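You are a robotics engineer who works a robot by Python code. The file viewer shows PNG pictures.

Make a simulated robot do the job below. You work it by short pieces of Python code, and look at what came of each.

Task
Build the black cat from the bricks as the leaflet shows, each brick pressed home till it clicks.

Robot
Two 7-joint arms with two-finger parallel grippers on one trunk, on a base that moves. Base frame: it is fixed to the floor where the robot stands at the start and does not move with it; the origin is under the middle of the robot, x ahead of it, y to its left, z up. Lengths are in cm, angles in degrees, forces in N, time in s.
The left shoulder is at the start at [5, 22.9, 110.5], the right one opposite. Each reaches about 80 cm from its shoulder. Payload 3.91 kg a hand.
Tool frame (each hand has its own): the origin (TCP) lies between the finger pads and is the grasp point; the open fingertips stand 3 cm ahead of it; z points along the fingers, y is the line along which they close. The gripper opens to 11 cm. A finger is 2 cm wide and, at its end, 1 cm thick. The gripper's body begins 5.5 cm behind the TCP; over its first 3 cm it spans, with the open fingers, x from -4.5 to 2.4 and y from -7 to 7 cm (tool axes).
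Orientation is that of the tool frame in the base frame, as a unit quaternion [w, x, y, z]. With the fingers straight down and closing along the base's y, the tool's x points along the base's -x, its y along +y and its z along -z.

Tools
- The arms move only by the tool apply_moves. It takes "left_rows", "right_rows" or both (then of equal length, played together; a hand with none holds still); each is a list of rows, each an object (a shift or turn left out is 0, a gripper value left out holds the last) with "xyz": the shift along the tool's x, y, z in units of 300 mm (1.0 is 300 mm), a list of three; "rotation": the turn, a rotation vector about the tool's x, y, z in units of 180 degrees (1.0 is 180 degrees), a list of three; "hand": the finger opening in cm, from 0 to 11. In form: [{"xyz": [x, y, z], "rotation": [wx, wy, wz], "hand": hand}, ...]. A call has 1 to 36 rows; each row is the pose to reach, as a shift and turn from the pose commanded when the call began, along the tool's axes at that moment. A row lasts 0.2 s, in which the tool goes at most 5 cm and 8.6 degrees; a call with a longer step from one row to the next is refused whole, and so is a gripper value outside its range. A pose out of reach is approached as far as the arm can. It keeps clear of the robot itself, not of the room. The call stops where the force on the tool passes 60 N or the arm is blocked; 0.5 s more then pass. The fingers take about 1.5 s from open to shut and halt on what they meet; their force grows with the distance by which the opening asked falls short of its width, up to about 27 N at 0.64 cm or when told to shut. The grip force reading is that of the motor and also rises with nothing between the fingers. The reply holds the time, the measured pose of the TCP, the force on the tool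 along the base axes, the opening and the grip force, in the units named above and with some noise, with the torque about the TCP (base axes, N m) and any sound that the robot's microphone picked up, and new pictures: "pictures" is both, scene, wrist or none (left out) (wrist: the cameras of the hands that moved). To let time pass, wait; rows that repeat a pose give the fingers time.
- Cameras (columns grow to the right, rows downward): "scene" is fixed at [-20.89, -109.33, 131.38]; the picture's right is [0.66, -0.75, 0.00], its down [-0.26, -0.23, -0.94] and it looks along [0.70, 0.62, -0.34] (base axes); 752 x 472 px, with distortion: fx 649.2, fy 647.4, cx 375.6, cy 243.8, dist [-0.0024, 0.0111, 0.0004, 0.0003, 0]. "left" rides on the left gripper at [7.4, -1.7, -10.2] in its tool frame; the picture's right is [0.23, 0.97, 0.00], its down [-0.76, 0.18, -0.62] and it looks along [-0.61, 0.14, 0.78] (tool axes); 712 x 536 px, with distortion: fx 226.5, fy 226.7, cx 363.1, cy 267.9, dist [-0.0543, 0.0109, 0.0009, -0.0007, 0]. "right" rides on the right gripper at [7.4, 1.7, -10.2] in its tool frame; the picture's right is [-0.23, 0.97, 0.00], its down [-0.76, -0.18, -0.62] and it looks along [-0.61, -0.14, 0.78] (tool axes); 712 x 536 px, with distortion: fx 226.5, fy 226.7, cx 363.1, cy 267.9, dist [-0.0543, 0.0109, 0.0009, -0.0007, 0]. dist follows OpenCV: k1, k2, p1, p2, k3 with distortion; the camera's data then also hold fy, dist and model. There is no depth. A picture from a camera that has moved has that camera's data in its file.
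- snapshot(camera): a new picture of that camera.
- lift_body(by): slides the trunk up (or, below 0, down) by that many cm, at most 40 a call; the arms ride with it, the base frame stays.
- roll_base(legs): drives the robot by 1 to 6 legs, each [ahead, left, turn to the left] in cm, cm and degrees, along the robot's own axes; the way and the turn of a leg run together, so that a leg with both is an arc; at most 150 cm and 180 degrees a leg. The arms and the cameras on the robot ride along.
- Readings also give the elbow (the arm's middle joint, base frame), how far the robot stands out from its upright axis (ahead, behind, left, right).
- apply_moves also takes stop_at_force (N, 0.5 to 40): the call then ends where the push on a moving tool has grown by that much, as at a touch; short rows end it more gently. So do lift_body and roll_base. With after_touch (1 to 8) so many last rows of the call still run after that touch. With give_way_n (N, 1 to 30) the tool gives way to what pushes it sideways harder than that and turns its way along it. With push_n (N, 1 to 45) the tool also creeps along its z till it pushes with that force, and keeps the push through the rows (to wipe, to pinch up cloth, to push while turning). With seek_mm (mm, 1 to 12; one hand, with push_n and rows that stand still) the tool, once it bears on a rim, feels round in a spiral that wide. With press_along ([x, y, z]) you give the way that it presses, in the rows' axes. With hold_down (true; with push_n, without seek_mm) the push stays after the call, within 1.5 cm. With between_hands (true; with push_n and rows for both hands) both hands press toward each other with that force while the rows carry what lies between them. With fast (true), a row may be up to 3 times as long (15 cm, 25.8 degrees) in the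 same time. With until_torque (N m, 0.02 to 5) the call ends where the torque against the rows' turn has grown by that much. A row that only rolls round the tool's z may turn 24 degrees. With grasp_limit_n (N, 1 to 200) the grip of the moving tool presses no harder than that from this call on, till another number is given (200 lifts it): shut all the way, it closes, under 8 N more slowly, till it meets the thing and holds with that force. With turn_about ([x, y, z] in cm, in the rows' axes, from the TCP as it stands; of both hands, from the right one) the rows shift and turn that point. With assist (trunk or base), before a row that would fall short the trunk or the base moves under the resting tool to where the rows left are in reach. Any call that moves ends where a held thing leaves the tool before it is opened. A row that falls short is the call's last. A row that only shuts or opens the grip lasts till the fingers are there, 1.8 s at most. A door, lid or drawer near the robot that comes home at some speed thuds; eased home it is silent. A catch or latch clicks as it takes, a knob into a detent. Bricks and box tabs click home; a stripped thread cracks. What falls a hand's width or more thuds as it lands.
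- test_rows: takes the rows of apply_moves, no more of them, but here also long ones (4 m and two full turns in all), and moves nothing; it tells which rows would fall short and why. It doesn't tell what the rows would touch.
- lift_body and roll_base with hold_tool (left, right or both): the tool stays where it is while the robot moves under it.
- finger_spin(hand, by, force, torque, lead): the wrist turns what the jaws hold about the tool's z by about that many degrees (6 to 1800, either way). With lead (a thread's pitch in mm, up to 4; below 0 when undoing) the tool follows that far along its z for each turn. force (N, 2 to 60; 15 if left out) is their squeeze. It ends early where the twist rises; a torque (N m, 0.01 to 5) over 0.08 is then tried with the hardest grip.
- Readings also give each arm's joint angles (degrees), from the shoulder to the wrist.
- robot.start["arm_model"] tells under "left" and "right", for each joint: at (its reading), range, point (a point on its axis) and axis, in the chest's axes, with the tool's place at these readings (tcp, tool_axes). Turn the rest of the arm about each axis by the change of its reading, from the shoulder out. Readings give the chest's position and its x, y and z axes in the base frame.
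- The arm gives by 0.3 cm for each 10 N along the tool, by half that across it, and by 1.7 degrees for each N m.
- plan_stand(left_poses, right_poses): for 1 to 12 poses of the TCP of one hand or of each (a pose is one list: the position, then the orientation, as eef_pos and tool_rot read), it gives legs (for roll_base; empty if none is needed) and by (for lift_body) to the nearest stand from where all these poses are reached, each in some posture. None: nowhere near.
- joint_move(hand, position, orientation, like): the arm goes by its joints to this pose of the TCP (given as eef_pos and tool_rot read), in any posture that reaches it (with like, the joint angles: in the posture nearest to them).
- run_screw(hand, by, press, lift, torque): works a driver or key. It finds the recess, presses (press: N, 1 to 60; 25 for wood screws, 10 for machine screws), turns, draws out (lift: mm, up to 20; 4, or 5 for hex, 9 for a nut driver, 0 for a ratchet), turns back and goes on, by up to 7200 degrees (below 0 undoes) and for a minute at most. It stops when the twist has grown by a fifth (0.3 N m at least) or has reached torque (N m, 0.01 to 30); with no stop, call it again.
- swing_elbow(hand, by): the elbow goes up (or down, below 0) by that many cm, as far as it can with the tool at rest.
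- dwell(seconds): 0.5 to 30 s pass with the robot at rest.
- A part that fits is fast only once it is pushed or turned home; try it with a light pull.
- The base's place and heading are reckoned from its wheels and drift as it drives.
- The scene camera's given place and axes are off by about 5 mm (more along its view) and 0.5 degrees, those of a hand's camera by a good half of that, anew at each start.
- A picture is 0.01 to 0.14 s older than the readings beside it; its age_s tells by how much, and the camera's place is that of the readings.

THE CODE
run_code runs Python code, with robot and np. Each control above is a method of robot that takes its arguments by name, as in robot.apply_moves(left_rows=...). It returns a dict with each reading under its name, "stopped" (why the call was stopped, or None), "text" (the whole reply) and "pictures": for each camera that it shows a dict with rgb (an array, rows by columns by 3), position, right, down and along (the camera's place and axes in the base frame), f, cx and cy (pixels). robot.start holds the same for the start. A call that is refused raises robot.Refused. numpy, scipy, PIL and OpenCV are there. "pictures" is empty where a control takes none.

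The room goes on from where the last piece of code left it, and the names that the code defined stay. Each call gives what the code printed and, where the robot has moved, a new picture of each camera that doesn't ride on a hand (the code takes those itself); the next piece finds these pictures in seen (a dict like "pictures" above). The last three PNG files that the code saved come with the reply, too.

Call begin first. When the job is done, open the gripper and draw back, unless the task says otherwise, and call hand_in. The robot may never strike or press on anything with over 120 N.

Request:
begin()

```text
The code runs in /workdir/runs/start0.
t: 0.0
left_eef_pos: [48.02, 3.03, 100.63]
left_tool_rot: [0.0, 0.0, 1.0, 0.0]
left_force: [0.3, 0.5, -0.6]
left_moment: [-0.01, 0.01, -0.02]
left_gripper_width: 10.99
left_grasp_force: 0.1
left_joint angles: [104.3, 16.7, -93.2, 83.5, -76.4, 92.5, -113.2]
left_elbow: [34.18, 29.5, 117.88]
right_eef_pos: [32.22, -31.7, 109.75]
right_tool_rot: [0.0, 0.0, 1.0, 0.0]
right_force: [-0.1, 0.4, -0.4]
right_moment: [0.01, -0.01, -0.01]
right_gripper_width: 10.98
right_grasp_force: 0.1
right_joint angles: [-5.1, 119.1, 28.3, 120.1, -54.1, 92.6, -140.4]
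right_elbow: [8.49, -49.49, 126.28]
trunk travel left (down, up): [-32.5, 17.8]
robot x, y, heading: [-0.22, -0.55, -0.1]
stands out: [52.5, 29.5, 35.9, 56.9]
chest position: [0.05, -0.01, 110.49]
chest axes: [[1.0, 0.0, 0.0], [0.0, 1.0, 0.0], [0.0, 0.0, 1.0]]
at 0 s; pictures: scene
```

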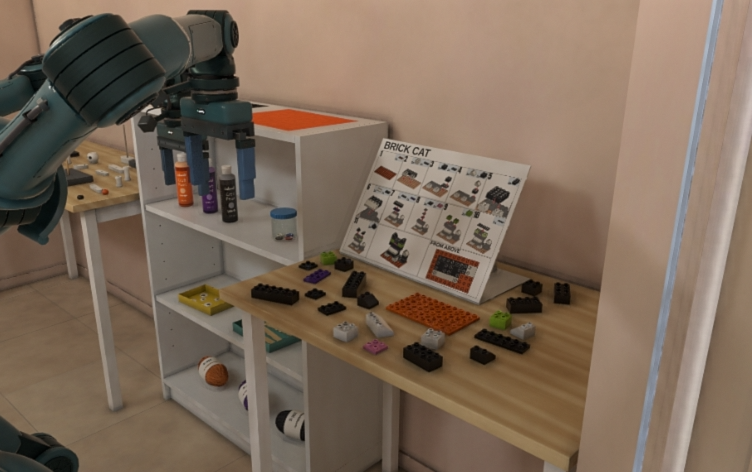

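```python
from PIL import Image
import cv2, time
print(robot.start.keys())
for k,v in robot.start.items():
    if k not in('pictures','text'): print(k,v)
def save(p,name,scale=1,crop=None):
    im=Image.fromarray(p['rgb'])
    if crop: im=im.crop(crop)
    if scale!=1: im=im.resize((int(im.width*scale),int(im.height*scale)),Image.BICUBIC)
    im.save(name)
r=robot.snapshot(camera='left'); print(r.keys()); pl=r['pictures']['left']; print({k:v for k,v in pl.items() if k!='rgb'})
r=robot.snapshot(camera='right'); pr=r['pictures']['right']
save(pl,'l.png');save(pr,'r.png')
ps=robot.start['pictures']['scene']
save(ps,'s.png',3,(210,120,610,400))
```

```text
dict_keys(['stopped', 'text', 't', 'left_eef_pos', 'left_tool_rot', 'left_force', 'left_moment', 'left_gripper_width', 'left_grasp_force', 'left_joint angles', 'left_elbow', 'right_eef_pos', 'right_tool_rot', 'right_force', 'right_moment', 'right_gripper_width', 'right_grasp_force', 'right_joint angles', 'right_elbow', 'trunk travel left (down, up)', 'robot x, y, heading', 'stands out', 'chest position', 'chest axes', 'pictures', 'arm_model'])
stopped None
t 0.0
left_eef_pos [48.02, 3.03, 100.63]
left_tool_rot [0.0, 0.0, 1.0, 0.0]
left_force [0.3, 0.5, -0.6]
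left_moment [-0.01, 0.01, -0.02]
left_gripper_width 10.99
left_grasp_force 0.1
left_joint angles [104.3, 16.7, -93.2, 83.5, -76.4, 92.5, -113.2]
left_elbow [34.18, 29.5, 117.88]
right_eef_pos [32.22, -31.7, 109.75]
right_tool_rot [0.0, 0.0, 1.0, 0.0]
right_force [-0.1, 0.4, -0.4]
right_moment [0.01, -0.01, -0.01]
right_gripper_width 10.98
right_grasp_force 0.1
right_joint angles [-5.1, 119.1, 28.3, 120.1, -54.1, 92.6, -140.4]
right_elbow [8.49, -49.49, 126.28]
trunk travel left (down, up) [-32.5, 17.8]
robot x, y, heading [-0.22, -0.55, -0.1]
stands out [52.5, 29.5, 35.9, 56.9]
chest position [0.05, -0.01, 110.49]
chest axes [[1.0, 0.0, 0.0], [0.0, 1.0, 0.0], [0.0, 0.0, 1.0]]
arm_model {'left': {'at': [104.35, 16.67, -93.23, 83.52, -76.45, 92.47, -113.23], 'range': [[-66.0, 170.0], [-23.0, 147.0], [-147.0, 147.0], [2.0, 144.0], [-164.0, 164.0], [-115.0, 115.0], [-172.0, 172.0]], 'point': [[5.0, 16.46, 0.0], [5.0, 22.9, 0.0], [13.63, 25.57, 2.21], [34.35, 29.88, 7.39], [39.92, 21.85, 8.27], [47.96, 3.12, 9.15], [47.96, 3.12, 3.65]], 'axis': [[0.0, -1.0, 0.0], [-0.2478, 0.0, 0.9688], [-0.9281, -0.2868, -0.2374], [0.2318, 0.0539, -0.9713], [-0.3942, 0.918, -0.0431], [0.9189, 0.3946, -0.0001], [0.0001, 0.0, 1.0]], 'slides': [False, False, False, False, False, False, False], 'tcp': [47.96, 3.12, -9.85], 'tool_axes': [[-1.0, -0.0001, 0.0001], [-0.0001, 1.0, 0.0], [-0.0001, 0.0, -1.0]]}, 'right': {'at': [-5.14, 119.13, 28.27, 120.06, -54.05, 92.6, -140.38], 'range': [[-66.0, 170.0], [-23.0, 147.0], [-147.0, 147.0], [2.0, 144.0], [-164.0, 164.0], [-115.0, 115.0], [-172.0, 172.0]], 'point': [[5.0, -16.46, 0.0], [5.0, -22.9, 0.0], [5.41, -31.02, 4.51], [8.18, -49.52, 15.69], [16.56, -44.68, 17.3], [32.25, -31.69, 18.23], [32.25, -31.69, 12.73]], 'axis': [[0.0, -1.0, 0.0], [-0.996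, 0.0, 0.0896], [0.0436, -0.8735, 0.4848], [-0.4028, 0.4287, 0.8087], [0.7694, 0.6371, 0.0455], [-0.6378, 0.7702, 0.0], [0.0001, 0.0001, -1.0]], 'slides': [False, False, False, False, False, False, False], 'tcp': [32.26, -31.68, -0.77], 'tool_axes': [[-1.0, -0.0001, -0.0001], [-0.0001, 1.0, 0.0001], [0.0001, 0.0001, -1.0]]}}
dict_keys(['stopped', 'text', 'taken', 'pictures'])
{'position': array([ 40.64,   1.31, 111.07]), 'right': array([-2.292e-01,  9.733e-01,  4.000e-04]), 'down': array([0.7612, 0.179 , 0.6233]), 'along': array([ 0.6067,  0.1432, -0.7819]), 'f': 226.5, 'cx': 363.1, 'cy': 267.9, 'fy': 226.7, 'dist': array([-0.0543,  0.0109,  0.0009, -0.0007,  0.    ]), 'model': 'radial', 'age_s': 0.042}
at 0 s; pictures: l.png, r.png, s.png
```

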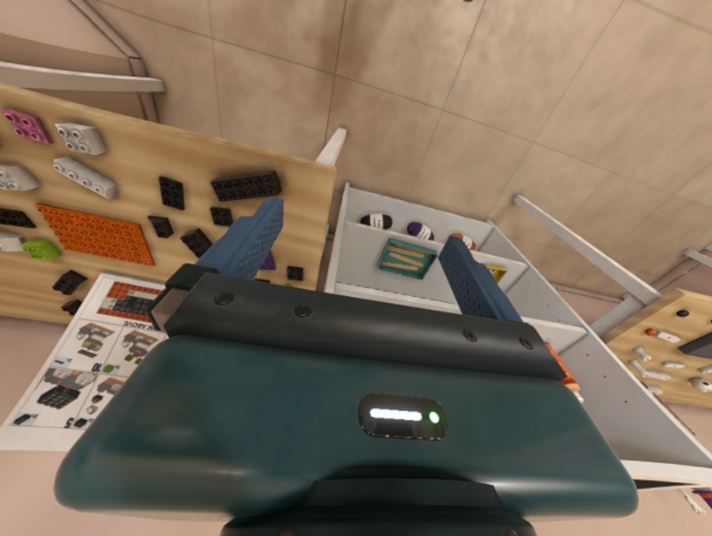

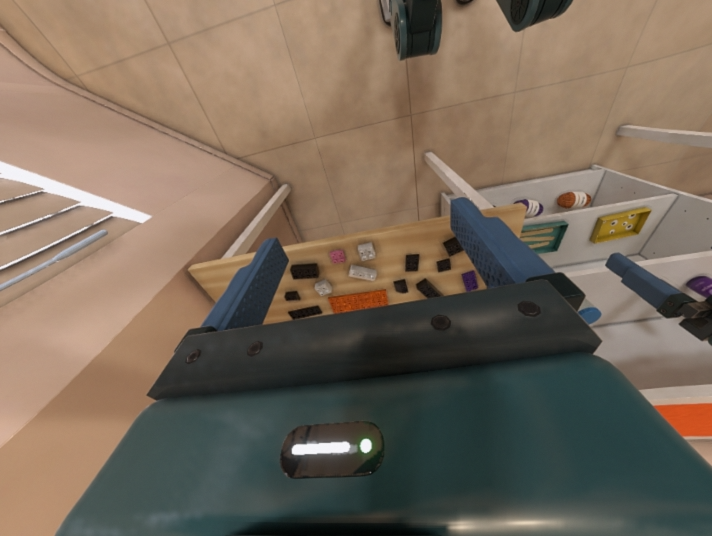

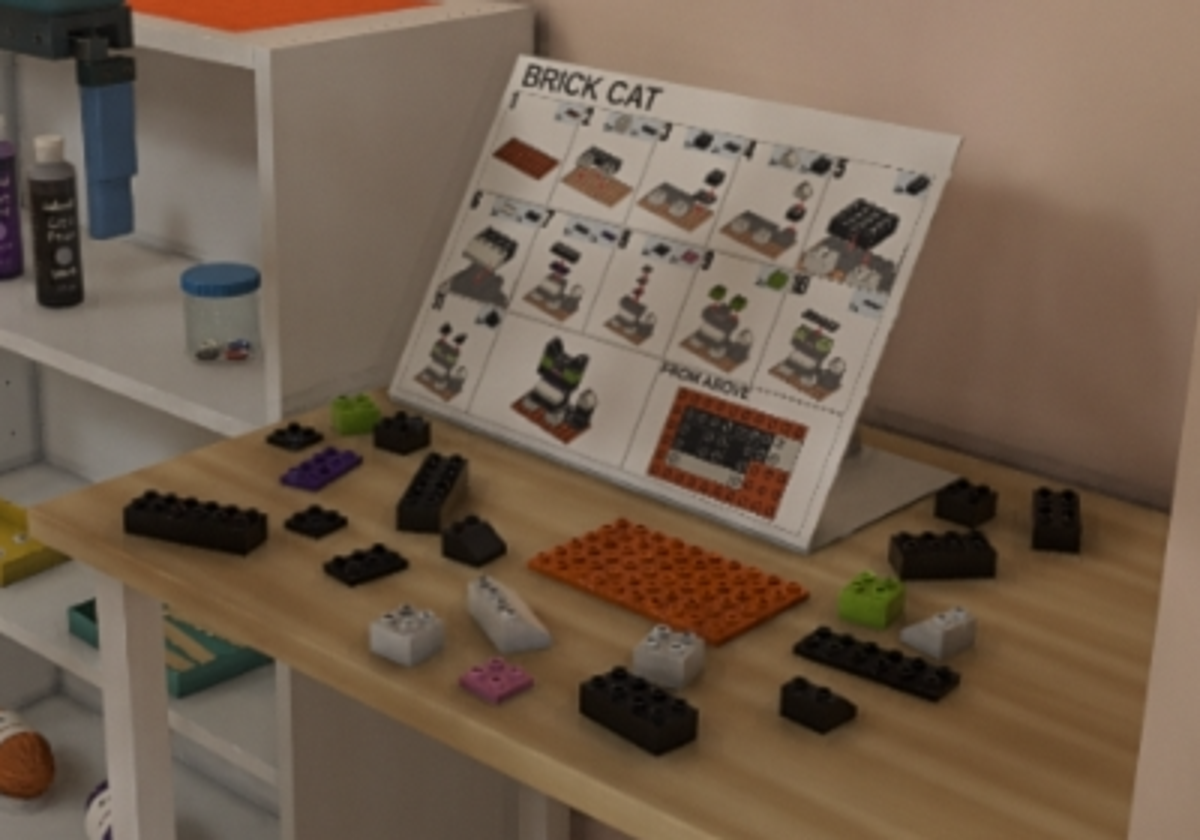

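```python
from scipy.spatial.transform import Rotation as Rot
np.set_printoptions(precision=3,suppress=True,linewidth=150)
def K_(p): return np.array([[p['f'],0,p['cx']],[0,p.get('fy',p['f']),p['cy']],[0,0,1.]])
def Rc(p): 
    M=np.array([p['right'],p['down'],p['along']],float)
    U,_,V=np.linalg.svd(M); return U@V
def ray(p,uv):
    uv=np.array(uv,float).reshape(-1,1,2)
    n=cv2.undistortPointsIter(uv,K_(p),np.array(p['dist'],float),None,None,(cv2.TERM_CRITERIA_COUNT|cv2.TERM_CRITERIA_EPS,50,1e-9)).reshape(-1,2)
    d=np.c_[n,np.ones(len(n))]@Rc(p)
    return d/np.linalg.norm(d,axis=1)[:,None]
def onz(p,uv,z):
    d=ray(p,uv); o=np.array(p['position'],float)
    return o+d*((z-o[2])/d[:,2])[:,None]
def proj(p,X):
    X=np.array(X,float).reshape(-1,3)
    c=(X-np.array(p['position']))@Rc(p).T
    x=c[:,0]/c[:,2];y=c[:,1]/c[:,2];r2=x*x+y*y
    k1,k2,p1,p2,k3=p['dist']
    s=1+k1*r2+k2*r2*r2+k3*r2**3
    xd=x*s+2*p1*x*y+p2*(r2+2*x*x); yd=y*s+p1*(r2+2*y*y)+2*p2*x*y
    return np.c_[p['f']*xd+p['cx'],p.get('fy',p['f'])*yd+p['cy']]
def tri(obs):
    A=np.zeros((3,3));b=np.zeros(3)
    for p,uv in obs:
        d=ray(p,uv)[0];M=np.eye(3)-np.outer(d,d);A+=M;b+=M@np.array(p['position'])
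    X=np.linalg.solve(A,b)
    return X,[np.round(proj(p,X)[0]-uv,1) for p,uv in obs]
def S(u,v): return (210+u/3,120+v/3)
print({k:v for k,v in ps.items() if k!='rgb'})
print('table corner',tri([(ps,S(28,515)),(pl,(336,167)),(pr,(526,205))]))
print('plate',tri([(ps,S(530,565)),(pl,(139,223)),(pr,(386,290))]))
print('plate',tri([(ps,S(715,640)),(pl,(37,204)),(pr,(329,298))]))
print('pink',tri([(ps,S(497,675)),(pl,(26,124)),(pr,(338,256))]))
print('leaflet BL',tri([(ps,S(390,400)),(ps,S(390,401))]) if 0 else '')
print('leaflet BR',tri([(ps,S(808,550)),(pl,(101,272))]))
print('leaflet TR',tri([(ps,S(962,136)),(pl,(-5,450))]))
```

```text
{'position': array([ -20.89, -109.33,  131.38]), 'right': array([ 0.664, -0.748,  0.   ]), 'down': array([-0.255, -0.227, -0.94 ]), 'along': array([ 0.703,  0.624, -0.342]), 'f': 649.2, 'cx': 375.6, 'cy': 243.8, 'fy': 647.4, 'dist': array([-0.002,  0.011,  0.   ,  0.   ,  0.   ]), 'model': 'radial', 'age_s': 0.035}
table corner (array([50.969, -0.595, 74.832]), [array([-1.8, -0.3]), array([-0.6,  2.6]), array([-1.5, -0.5])])
plate (array([ 67.527, -33.704,  75.723]), [array([ 0.1, -1.1]), array([0.4, 1.6]), array([-0.8, -1.6])])
plate (array([ 66.823, -49.33 ,  76.06 ]), [array([ 1.1, -1.8]), array([ 0.8, -0. ]), array([-0.1, -1.3])])
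pink (array([ 53.903, -42.803,  76.223]), [array([-0.3, -0. ]), array([0.2, 1.6]), array([-0.3, -0.7])])
leaflet BL 
leaflet BR (array([ 81.57 , -46.262,  75.751]), [array([ 0.5, -0.9]), array([ 0.6, -0.9])])
leaflet TR (array([ 97.696, -46.44 , 101.609]), [array([ 0.3, -2.3]), array([ 3.8, -4.2])])
at 0 s; pictures: none, as the robot has not moved
```

```python
for n,uv in dict(wall1=(200,145),wall2=(60,75),corner=(275,180),leg1=(287,188),leg2=(430,156),wheel1=(418,57),wheel2=(535,28),shelfL=(596,166),shelfR=(443,195)).items():
    print(n,onz(pr,uv,0))
for n,uv in dict(tc1=(188,268),tc2=(526,205)).items(): print(n,onz(pr,uv,75))
for n,uv in dict(tc1=S(28,515),tb=S(1170,515),lbl=S(390,400),lbr=S(808,550),p1=S(530,565),p2=S(622,518),p3=S(808,592),p4=S(715,640)).items(): print(n,onz(ps,uv,75.5))
def ortho(p,x0,x1,y0,y1,z,res=10):
    # picture up = +x, picture left = +y
    xs=np.arange(x1,x0,-1/res); ys=np.arange(y1,y0,-1/res)
    Y,X=np.meshgrid(ys,xs)
    P=np.c_[X.ravel(),Y.ravel(),np.full(X.size,z)]
    uv=proj(p,P).astype(np.float32)
    c=(P-np.array(p['position']))@Rc(p).T
    bad=(c[:,2]<=0)|(np.hypot(c[:,0],c[:,1])>2.2*c[:,2])
    uv[bad]=-10
    return cv2.remap(p['rgb'],uv[:,0].reshape(X.shape),uv[:,1].reshape(X.shape),cv2.INTER_CUBIC)
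Image.fromarray(ortho(ps,45,105,-90,10,76,10)).save('o.png')
```

```text
wall1 [[  25.778 -111.342    0.   ]]
wall2 [[ -11.54  -151.656    0.   ]]
corner [[ 50.359 -83.1    -0.   ]]
leg1 [[ 55.796 -78.723   0.   ]]
leg2 [[56.934 -3.501  0.   ]]
wheel1 [[18.205 -5.783  0.   ]]
wheel2 [[19.008 38.826 -0.   ]]
shelfL [[79.368 81.908  0.   ]]
shelfR [[78.486  2.329 -0.   ]]
tc1 [[ 49.563 -82.476  75.   ]]
tc2 [[51.061 -0.359 75.   ]]
tc1 [[50.295 -2.284 75.5  ]]
tb [[103.249 -61.855  75.5  ]]
lbl [[83.229 -5.267 75.5  ]]
lbr [[ 81.613 -46.139  75.5  ]]
p1 [[ 67.478 -33.725  75.5  ]]
p2 [[ 77.436 -33.596  75.5  ]]
p3 [[ 76.279 -49.614  75.5  ]]
p4 [[ 66.987 -48.991  75.5  ]]
at 0 s; pictures: o.png
```

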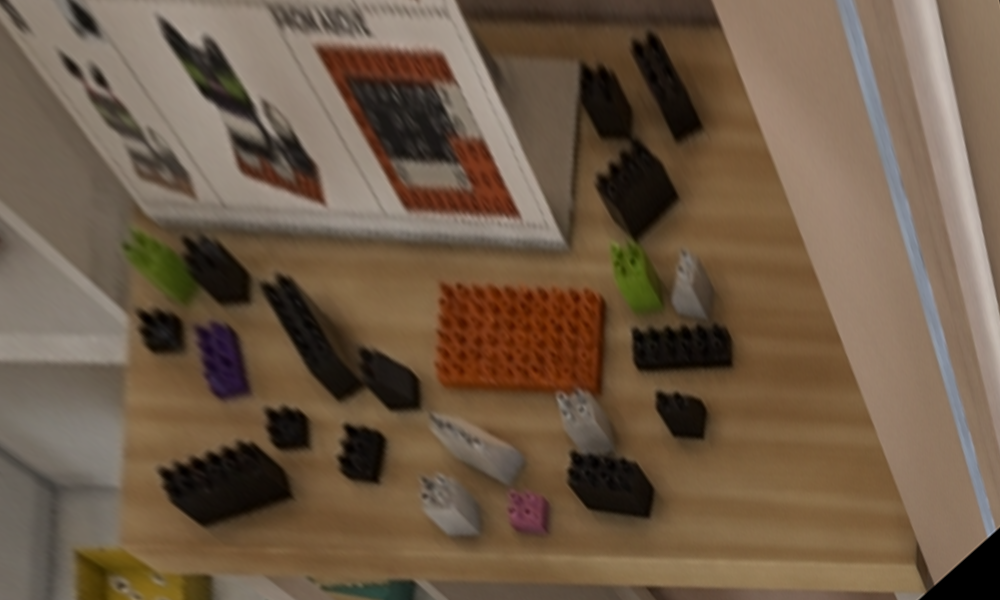

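```python
r=robot.roll_base(legs=[[18,-22,0]]); print(r['text'])
rs=[robot.dwell(seconds=0.5) for i in range(6)]
for q in rs: print(q['right_eef_pos'],q['right_tool_rot'],q['right_force'],q['left_eef_pos'])
pl=robot.snapshot(camera='left')['pictures']['left'];pr=robot.snapshot(camera='right')['pictures']['right']
save(pl,'l.png',1.5);save(pr,'r.png',1.5)
```

```text
t: 2.6
left_eef_pos: [65.71, -18.39, 100.63]
left_tool_rot: [0.0, -0.001, 1.0, 0.0]
left_force: [-0.7, 0.1, -0.6]
left_moment: [-0.02, -0.01, -0.01]
left_gripper_width: 10.99
left_grasp_force: 0.0
left_joint angles: [104.3, 16.7, -93.2, 83.5, -76.4, 92.5, -113.2]
left_elbow: [52.04, 8.38, 118.0]
right_eef_pos: [50.04, -53.27, 109.75]
right_tool_rot: [0.0, 0.0, 1.0, 0.0]
right_force: [-0.4, 0.5, 0.5]
right_moment: [-0.05, -0.02, -0.01]
right_gripper_width: 10.98
right_grasp_force: 0.1
right_joint angles: [-5.2, 119.1, 28.3, 120.1, -54.0, 92.6, -140.4]
right_elbow: [26.03, -71.1, 126.33]
trunk travel left (down, up): [-32.5, 17.8]
robot x, y, heading: [17.92, -21.66, -0.0]
stands out: [52.4, 29.5, 35.9, 56.9]
chest position: [17.8, -21.74, 110.51]
chest axes: [[1.0, 0.002, 0.0003], [-0.002, 1.0, -0.0004], [-0.0003, 0.0004, 1.0]]
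[50.16, -53.23, 109.71] [0.0, 0.0, 1.0, 0.0] [0.5, 0.0, -0.7] [65.71, -18.53, 100.58]
[50.16, -53.24, 109.71] [0.0, 0.0, 1.0, 0.0] [-0.6, -0.8, -0.8] [65.72, -18.53, 100.58]
[50.16, -53.24, 109.71] [0.0, 0.0, 1.0, 0.0] [0.3, 0.6, 0.0] [65.72, -18.53, 100.58]
[50.16, -53.24, 109.71] [0.0, 0.0, 1.0, 0.0] [0.9, 0.8, 0.6] [65.72, -18.54, 100.58]
[50.16, -53.24, 109.71] [0.0, 0.0, 1.0, 0.0] [0.2, 0.9, 0.5] [65.71, -18.54, 100.58]
[50.16, -53.24, 109.71] [0.0, 0.0, 1.0, 0.0] [1.0, 0.0, -0.9] [65.72, -18.54, 100.58]
at 6 s; pictures: scene, l.png, r.png
```

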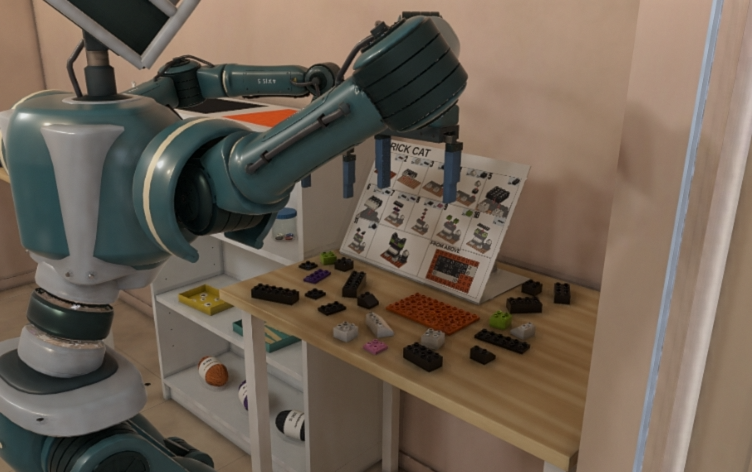

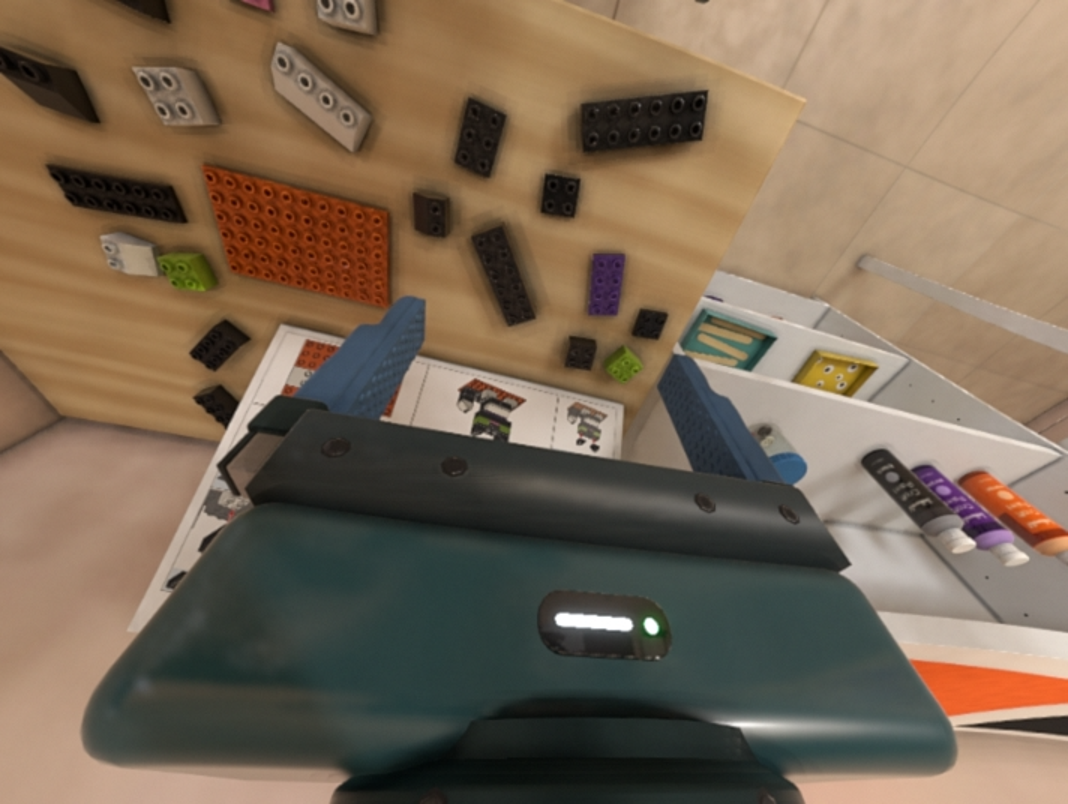

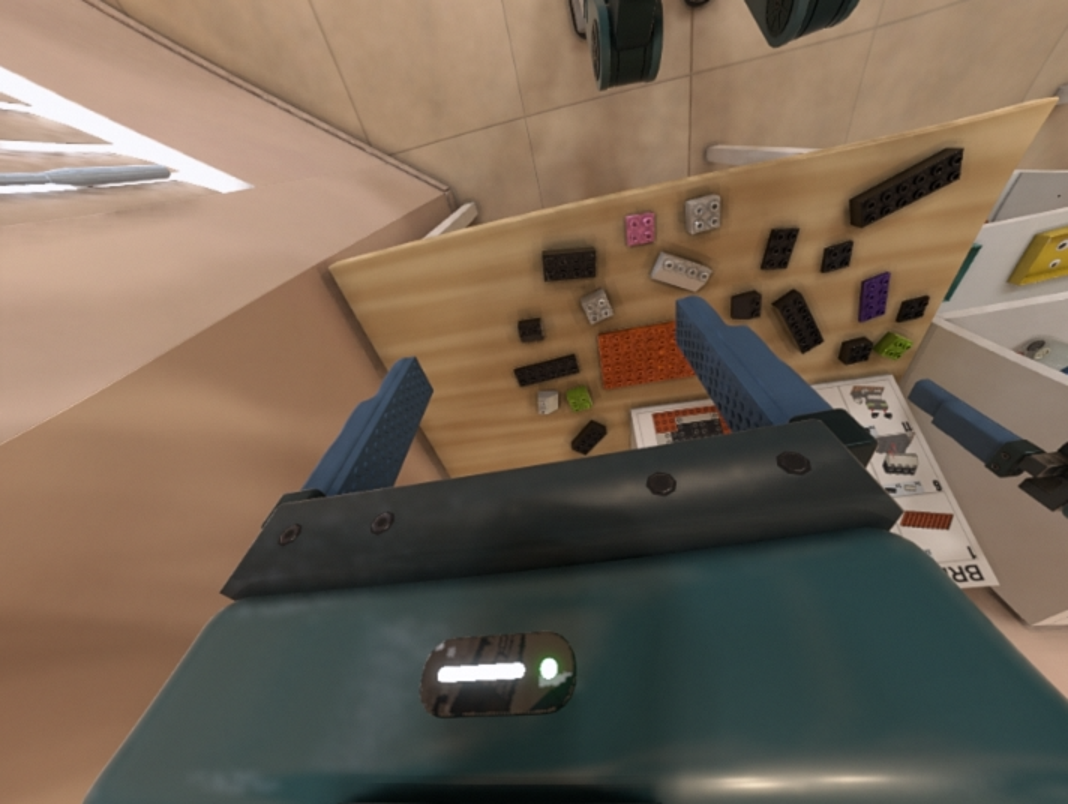

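```python
ST={}
def upd(r):
    for k,v in r.items():
        if k not in('pictures',): ST[k]=v
    return r
def q2R(q): return Rot.from_quat([q[1],q[2],q[3],q[0]]).as_matrix()
def R2q(R):
    q=Rot.from_matrix(R).as_quat(); return [float(q[3]),float(q[0]),float(q[1]),float(q[2])]
def pose(h): return np.array(ST[h+'_eef_pos'],float),q2R(ST[h+'_tool_rot'])
upd(robot.dwell(seconds=0.5))
RD=np.diag([-1.,1,-1])
def Rz(a): return Rot.from_euler('z',a,degrees=True).as_matrix()
def Ry(a): return Rot.from_euler('y',a,degrees=True).as_matrix()
def Rx(a): return Rot.from_euler('x',a,degrees=True).as_matrix()
def down(yaw): return Rz(yaw)@RD
def mkrows(h,P,R,step=4.0,astep=8.0,hand=None,nmin=1):
    p0,R0=pose(h)
    d=R0.T@(np.array(P,float)-p0); rv=Rot.from_matrix(R0.T@R).as_rotvec(degrees=True)
    n=int(max(nmin,np.ceil(np.linalg.norm(d)/step),np.ceil(np.linalg.norm(rv)/astep)))
    rows=[]
    for i in range(1,n+1):
        row={'xyz':[float(x) for x in d*i/n/30],'rotation':[float(x) for x in rv*i/n/180]}
        if hand is not None: row['hand']=float(hand)
        rows.append(row)
    return rows
def err(h,P,R):
    p,Rm=pose(h); return np.array(P)-p, Rot.from_matrix(R@Rm.T).as_rotvec(degrees=True)
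def goto(h,P,R,step=4.0,astep=8.0,hand=None,quiet=False,**kw):
    rows=mkrows(h,P,R,step,astep,hand)
    assert len(rows)<=35,len(rows)
    r=upd(robot.apply_moves(**{h+'_rows':rows+([rows[-1]] if 'stop_at_force' not in kw else [])},**kw))
    e,a=err(h,P,R)
    if r['stopped'] or not quiet or np.linalg.norm(e)>0.3: print(h,'at',ST[h+'_eef_pos'],'err',e.round(2),a.round(1),'F',ST[h+'_force'],'stopped',r['stopped'])
    return r
def test(h,P,R):
    return robot.test_rows(**{h+'_rows':mkrows(h,P,R)})['text']
def snap(h):
    p=robot.snapshot(camera=h)['pictures'][h]
    if h!='scene': p['tcp'],p['R']=pose(h)
    return p
CAM={'left':np.array([7.4,-1.7,-10.2]),'right':np.array([7.4,1.7,-10.2])}
L0=np.array([83.2,-5.3,75.5]); Lr=np.array([-1.6,-40.8,0]);Lr/=np.linalg.norm(Lr)
Lu=np.array([16.1,-0.3,26.1]);Lu-=Lr*(Lu@Lr);Lu/=np.linalg.norm(Lu); Ln=np.cross(Lr,Lu)
print(Ln)
RL=np.c_[-Lu,-Lr,-Ln]; print(np.linalg.det(RL))
def lview(h,a,b,D):
    c=L0+a*Lr+b*Lu+D*Ln
    return c-RL@CAM[h]
P=lview('left',14,15,25);print(P,test('left',P,RL))
```

```text
[-0.85   0.033  0.525]
0.9999999999999998
[ 81.882 -17.558 102.335] every row is in reach
at 6 s; pictures: scene
```

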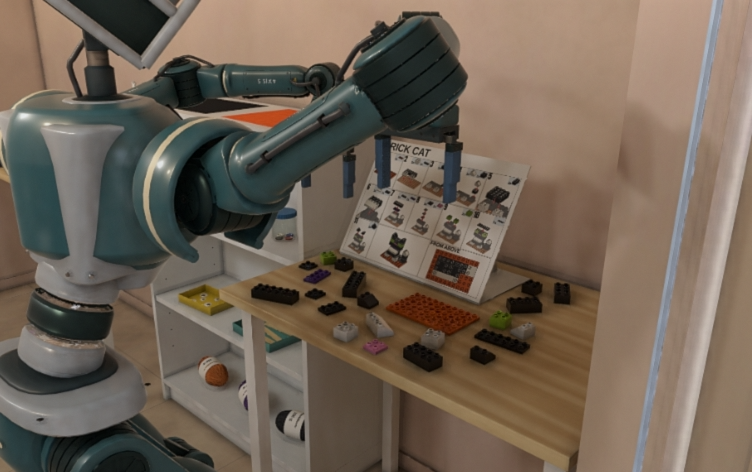

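```python
goto('left',P,RL)
def rect(p,O,A,B,a0,a1,b0,b1,res):
    As=np.arange(a0,a1,1/res);Bs=np.arange(b1,b0,-1/res)
    AA,BB=np.meshgrid(As,Bs)
    Pp=O+AA.reshape(-1,1)*A+BB.reshape(-1,1)*B
    uv=proj(p,Pp).astype(np.float32)
    c=(Pp-np.array(p['position']))@Rc(p).T
    uv[(c[:,2]<=0)|(np.hypot(c[:,0],c[:,1])>2.3*c[:,2])]=-10
    return cv2.remap(p['rgb'],uv[:,0].reshape(AA.shape),uv[:,1].reshape(AA.shape),cv2.INTER_CUBIC)
p1=snap('left'); save(p1,'l.png',1.5)
Image.fromarray(rect(p1,L0,Lr,Lu,-3,45,-2,34,25)).save('o.png')
```

```text
left at [81.97, -17.48, 102.27] err [-0.09 -0.08  0.06] [ 0.2 -0.2  0.1] F [-1.0, -0.5, 0.1] stopped None
at 8 s; pictures: scene, l.png, o.png
```

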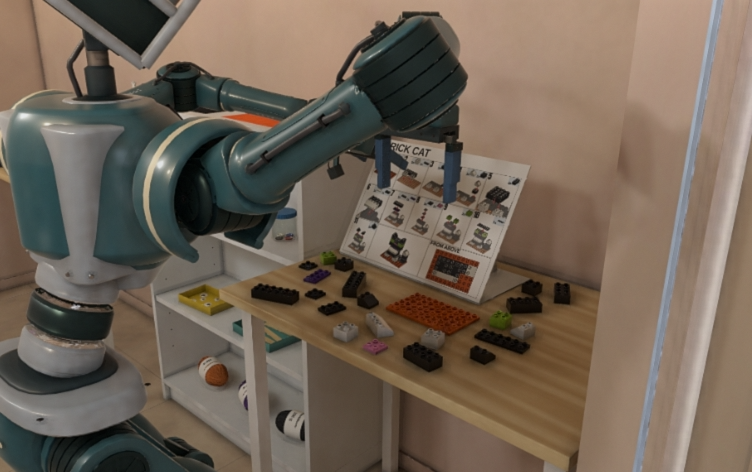

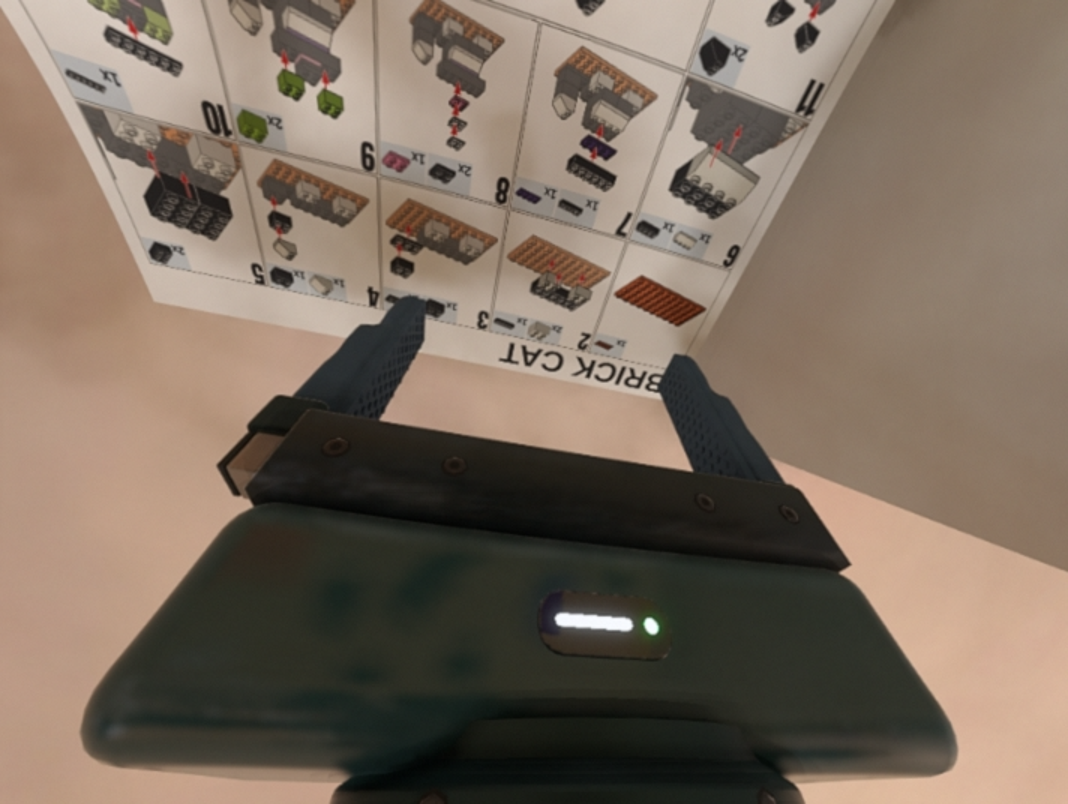

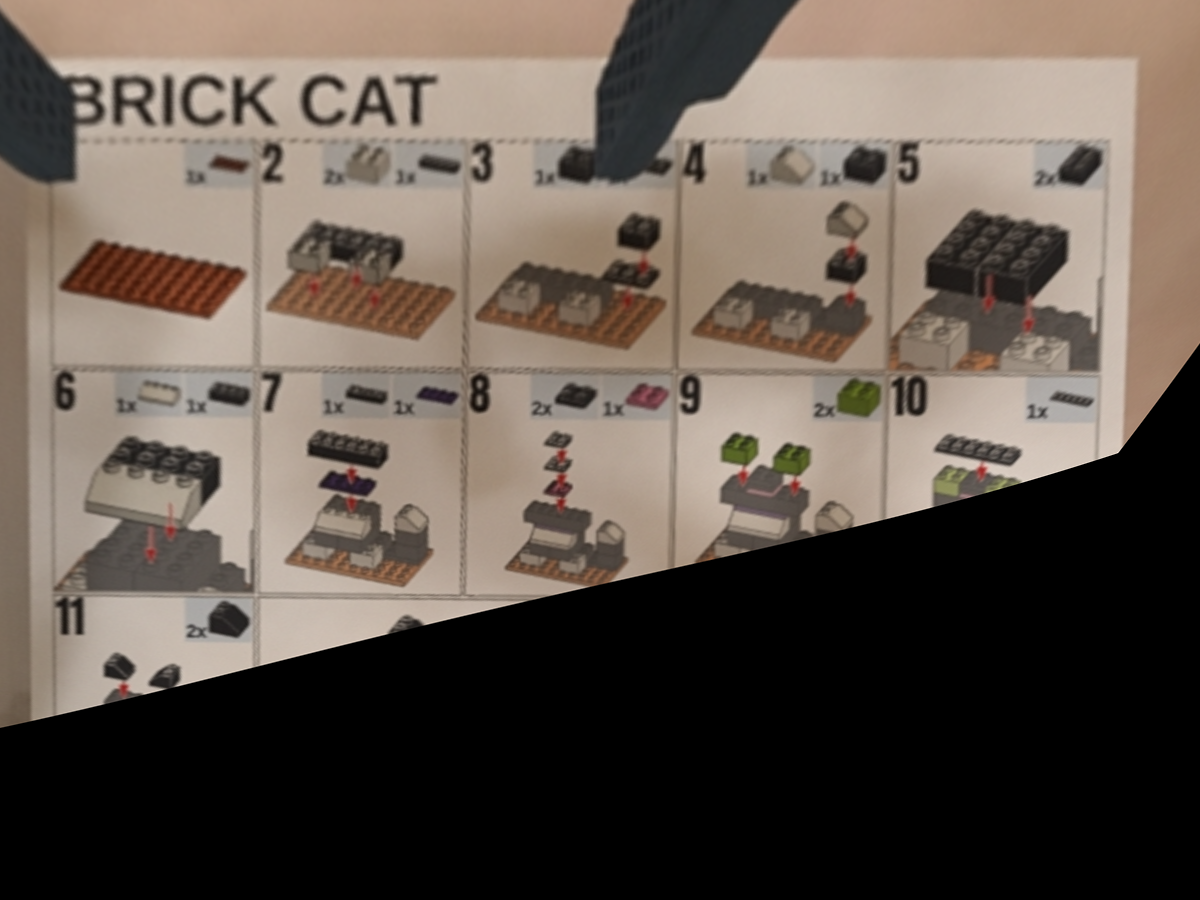

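```python
LV={}
def cell(h,a,b,D=16.5,name=None,w=6,hh=5.5,res=80,da=0,db=-1.5):
    P=lview(h,a+da,b+db,D)
    t=test(h,P,RL)
    if 'every row' not in t: print(t); return
    goto(h,P,RL,quiet=True)
    ims=[snap(h) for i in range(3)]
    p=ims[-1]; p['rgb']=np.mean([q['rgb'] for q in ims],0).round().astype(np.uint8)
    LV[name]=p
    im=rect(p,L0,Lr,Lu,a-w,a+w,b-hh,b+hh,res)
    im=np.clip(im*1.35,0,255).astype(np.uint8)
    Image.fromarray(im).save(name+'.png')
cell('left',11.5,23.8,name='c2')
cell('left',19.8,23.8,name='c3')
cell('left',28.3,23.8,name='c4')
```

```text
left hand would fall short: row 2, 3 (row 2: joint 2 at its end (1 is at the shoulder); short by 0.6 cm and 0.0 degrees; no clear posture reaches the last pose from here; it does with the base 10.0 cm ahead and 0.0 to the left; with assist the robot looks for a place from which the rows are in reach)
at 11 s; pictures: scene, c2.png, c3.png
```

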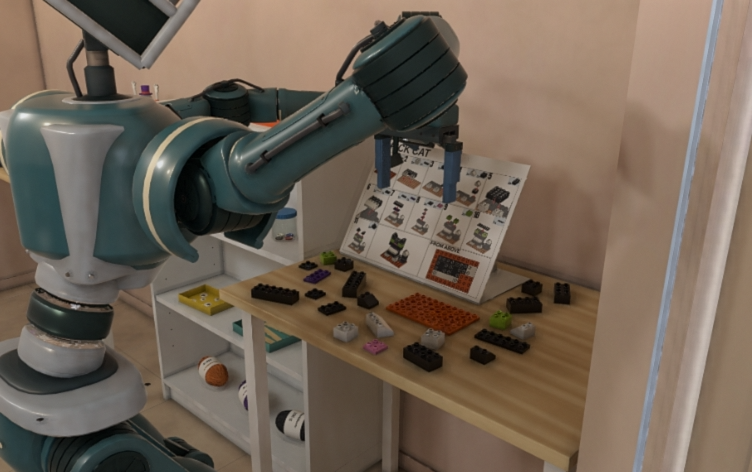

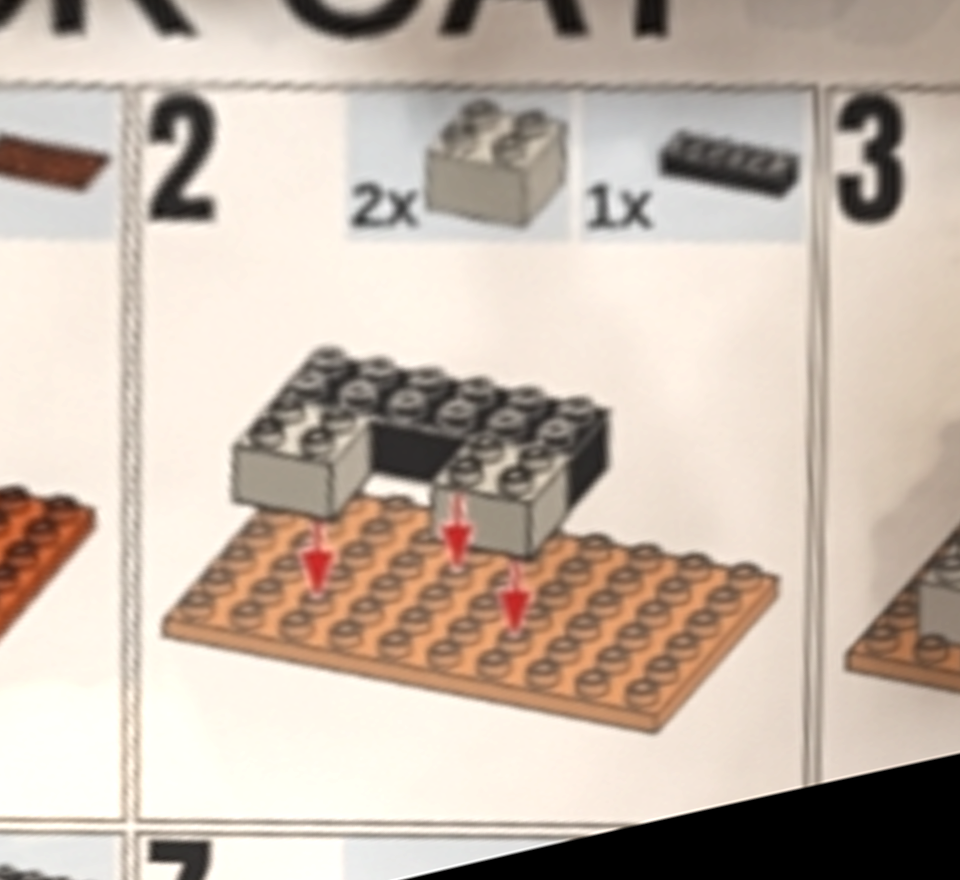

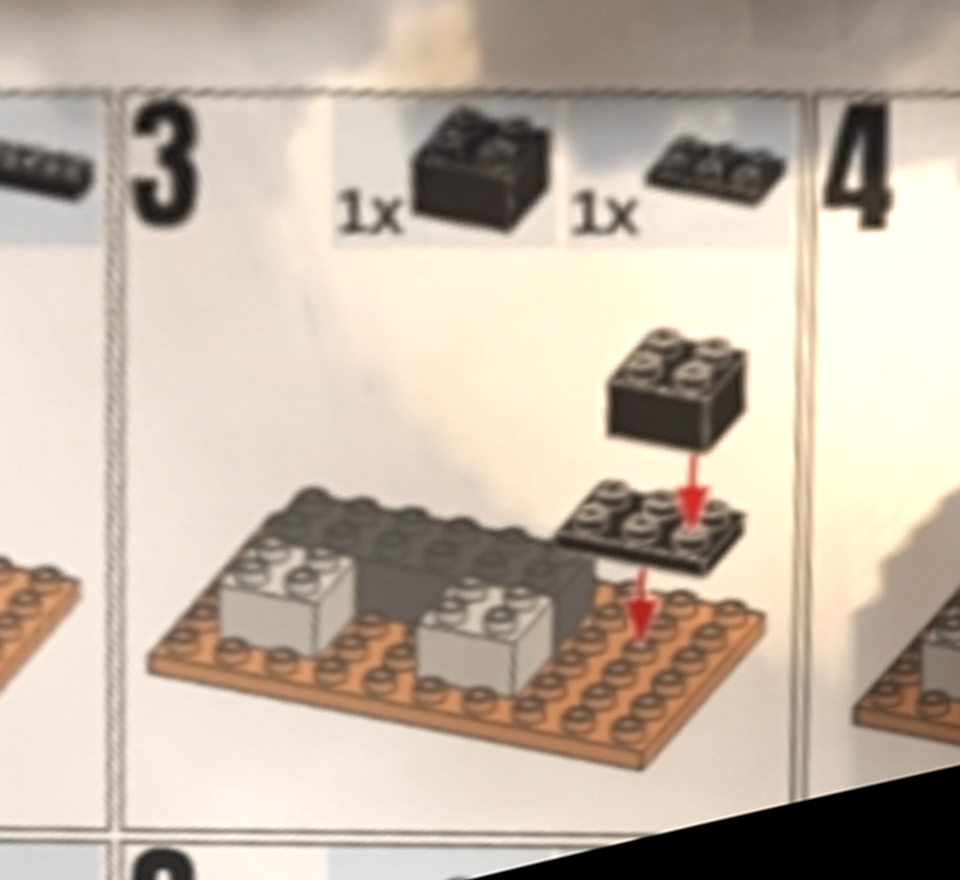

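```python
cell('left',19.8,14.6,name='c8')
cell('left',11.5,14.6,name='c7')
cell('left',3.2,14.6,name='c6',da=4)
```

```text
at 14 s; pictures: scene, c8.png, c7.png, c6.png
```

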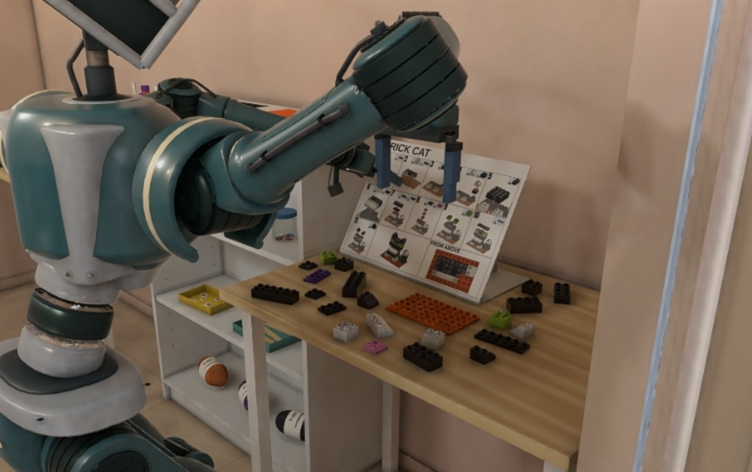

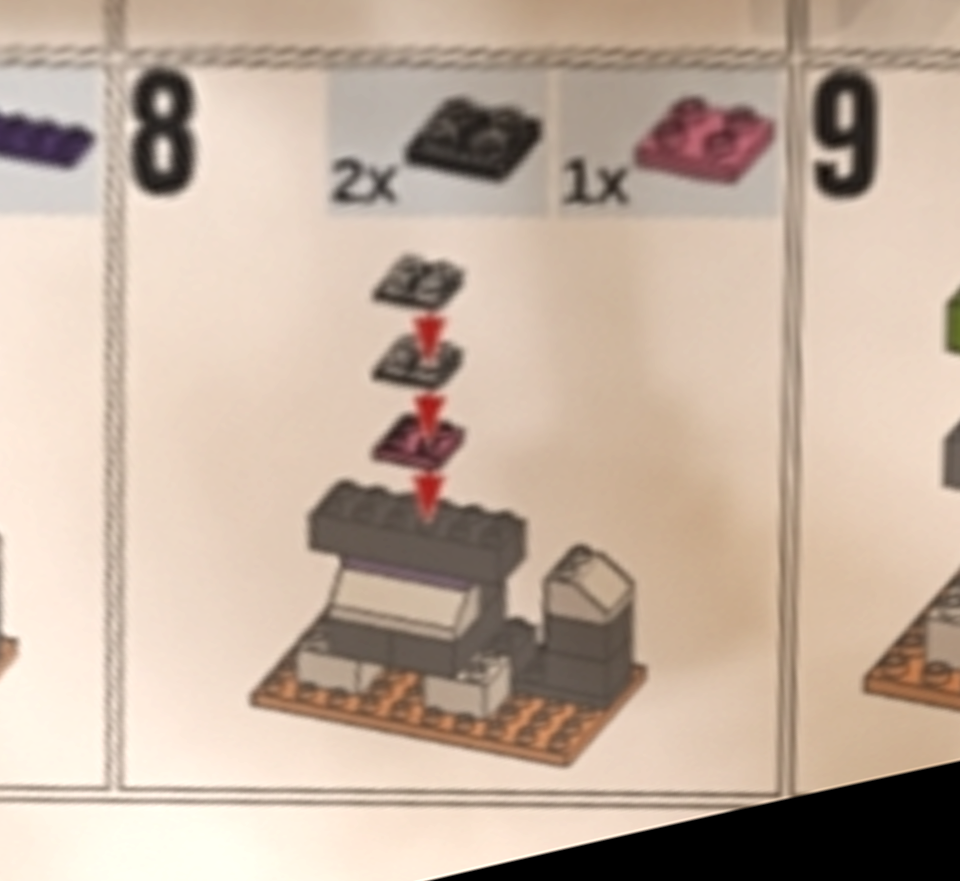

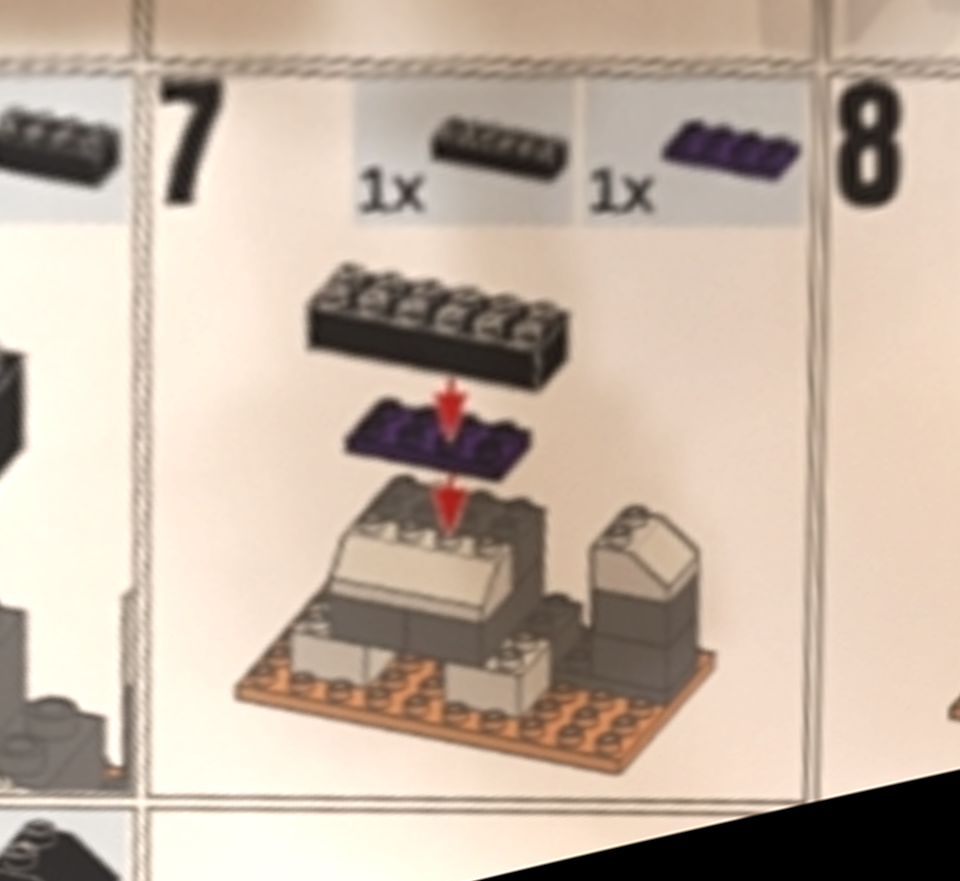

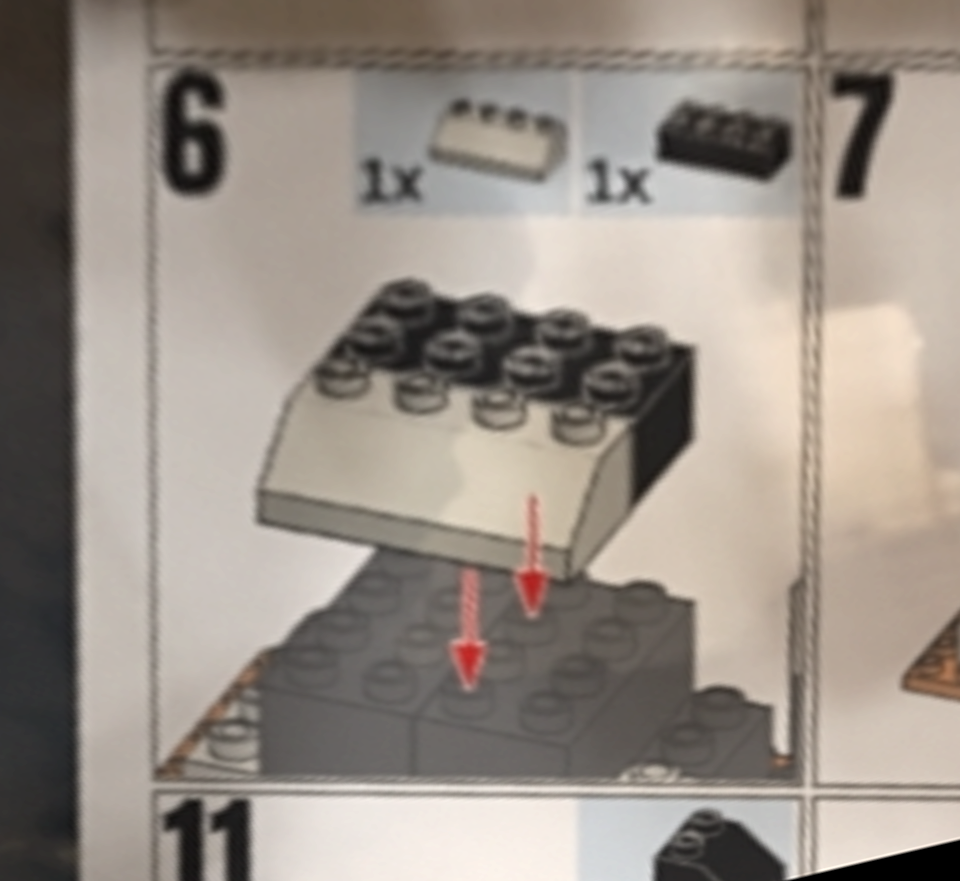

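```python
cell('left',3.2,5.6,name='c11',da=4,db=-0.5)
cell('left',15.5,5.6,name='cf',db=-0.5,w=6)
goto('left',[66,-12,102],RL)
print(test('left',[50,5,102],down(0)))
```

```text
left at [66.3, -11.92, 102.11] err [-0.3  -0.08 -0.11] [ 0.1 -0.   0.2] F [-0.1, -0.8, 0.0] stopped None
every row is in reach
at 17 s; pictures: scene, c11.png, cf.png
```

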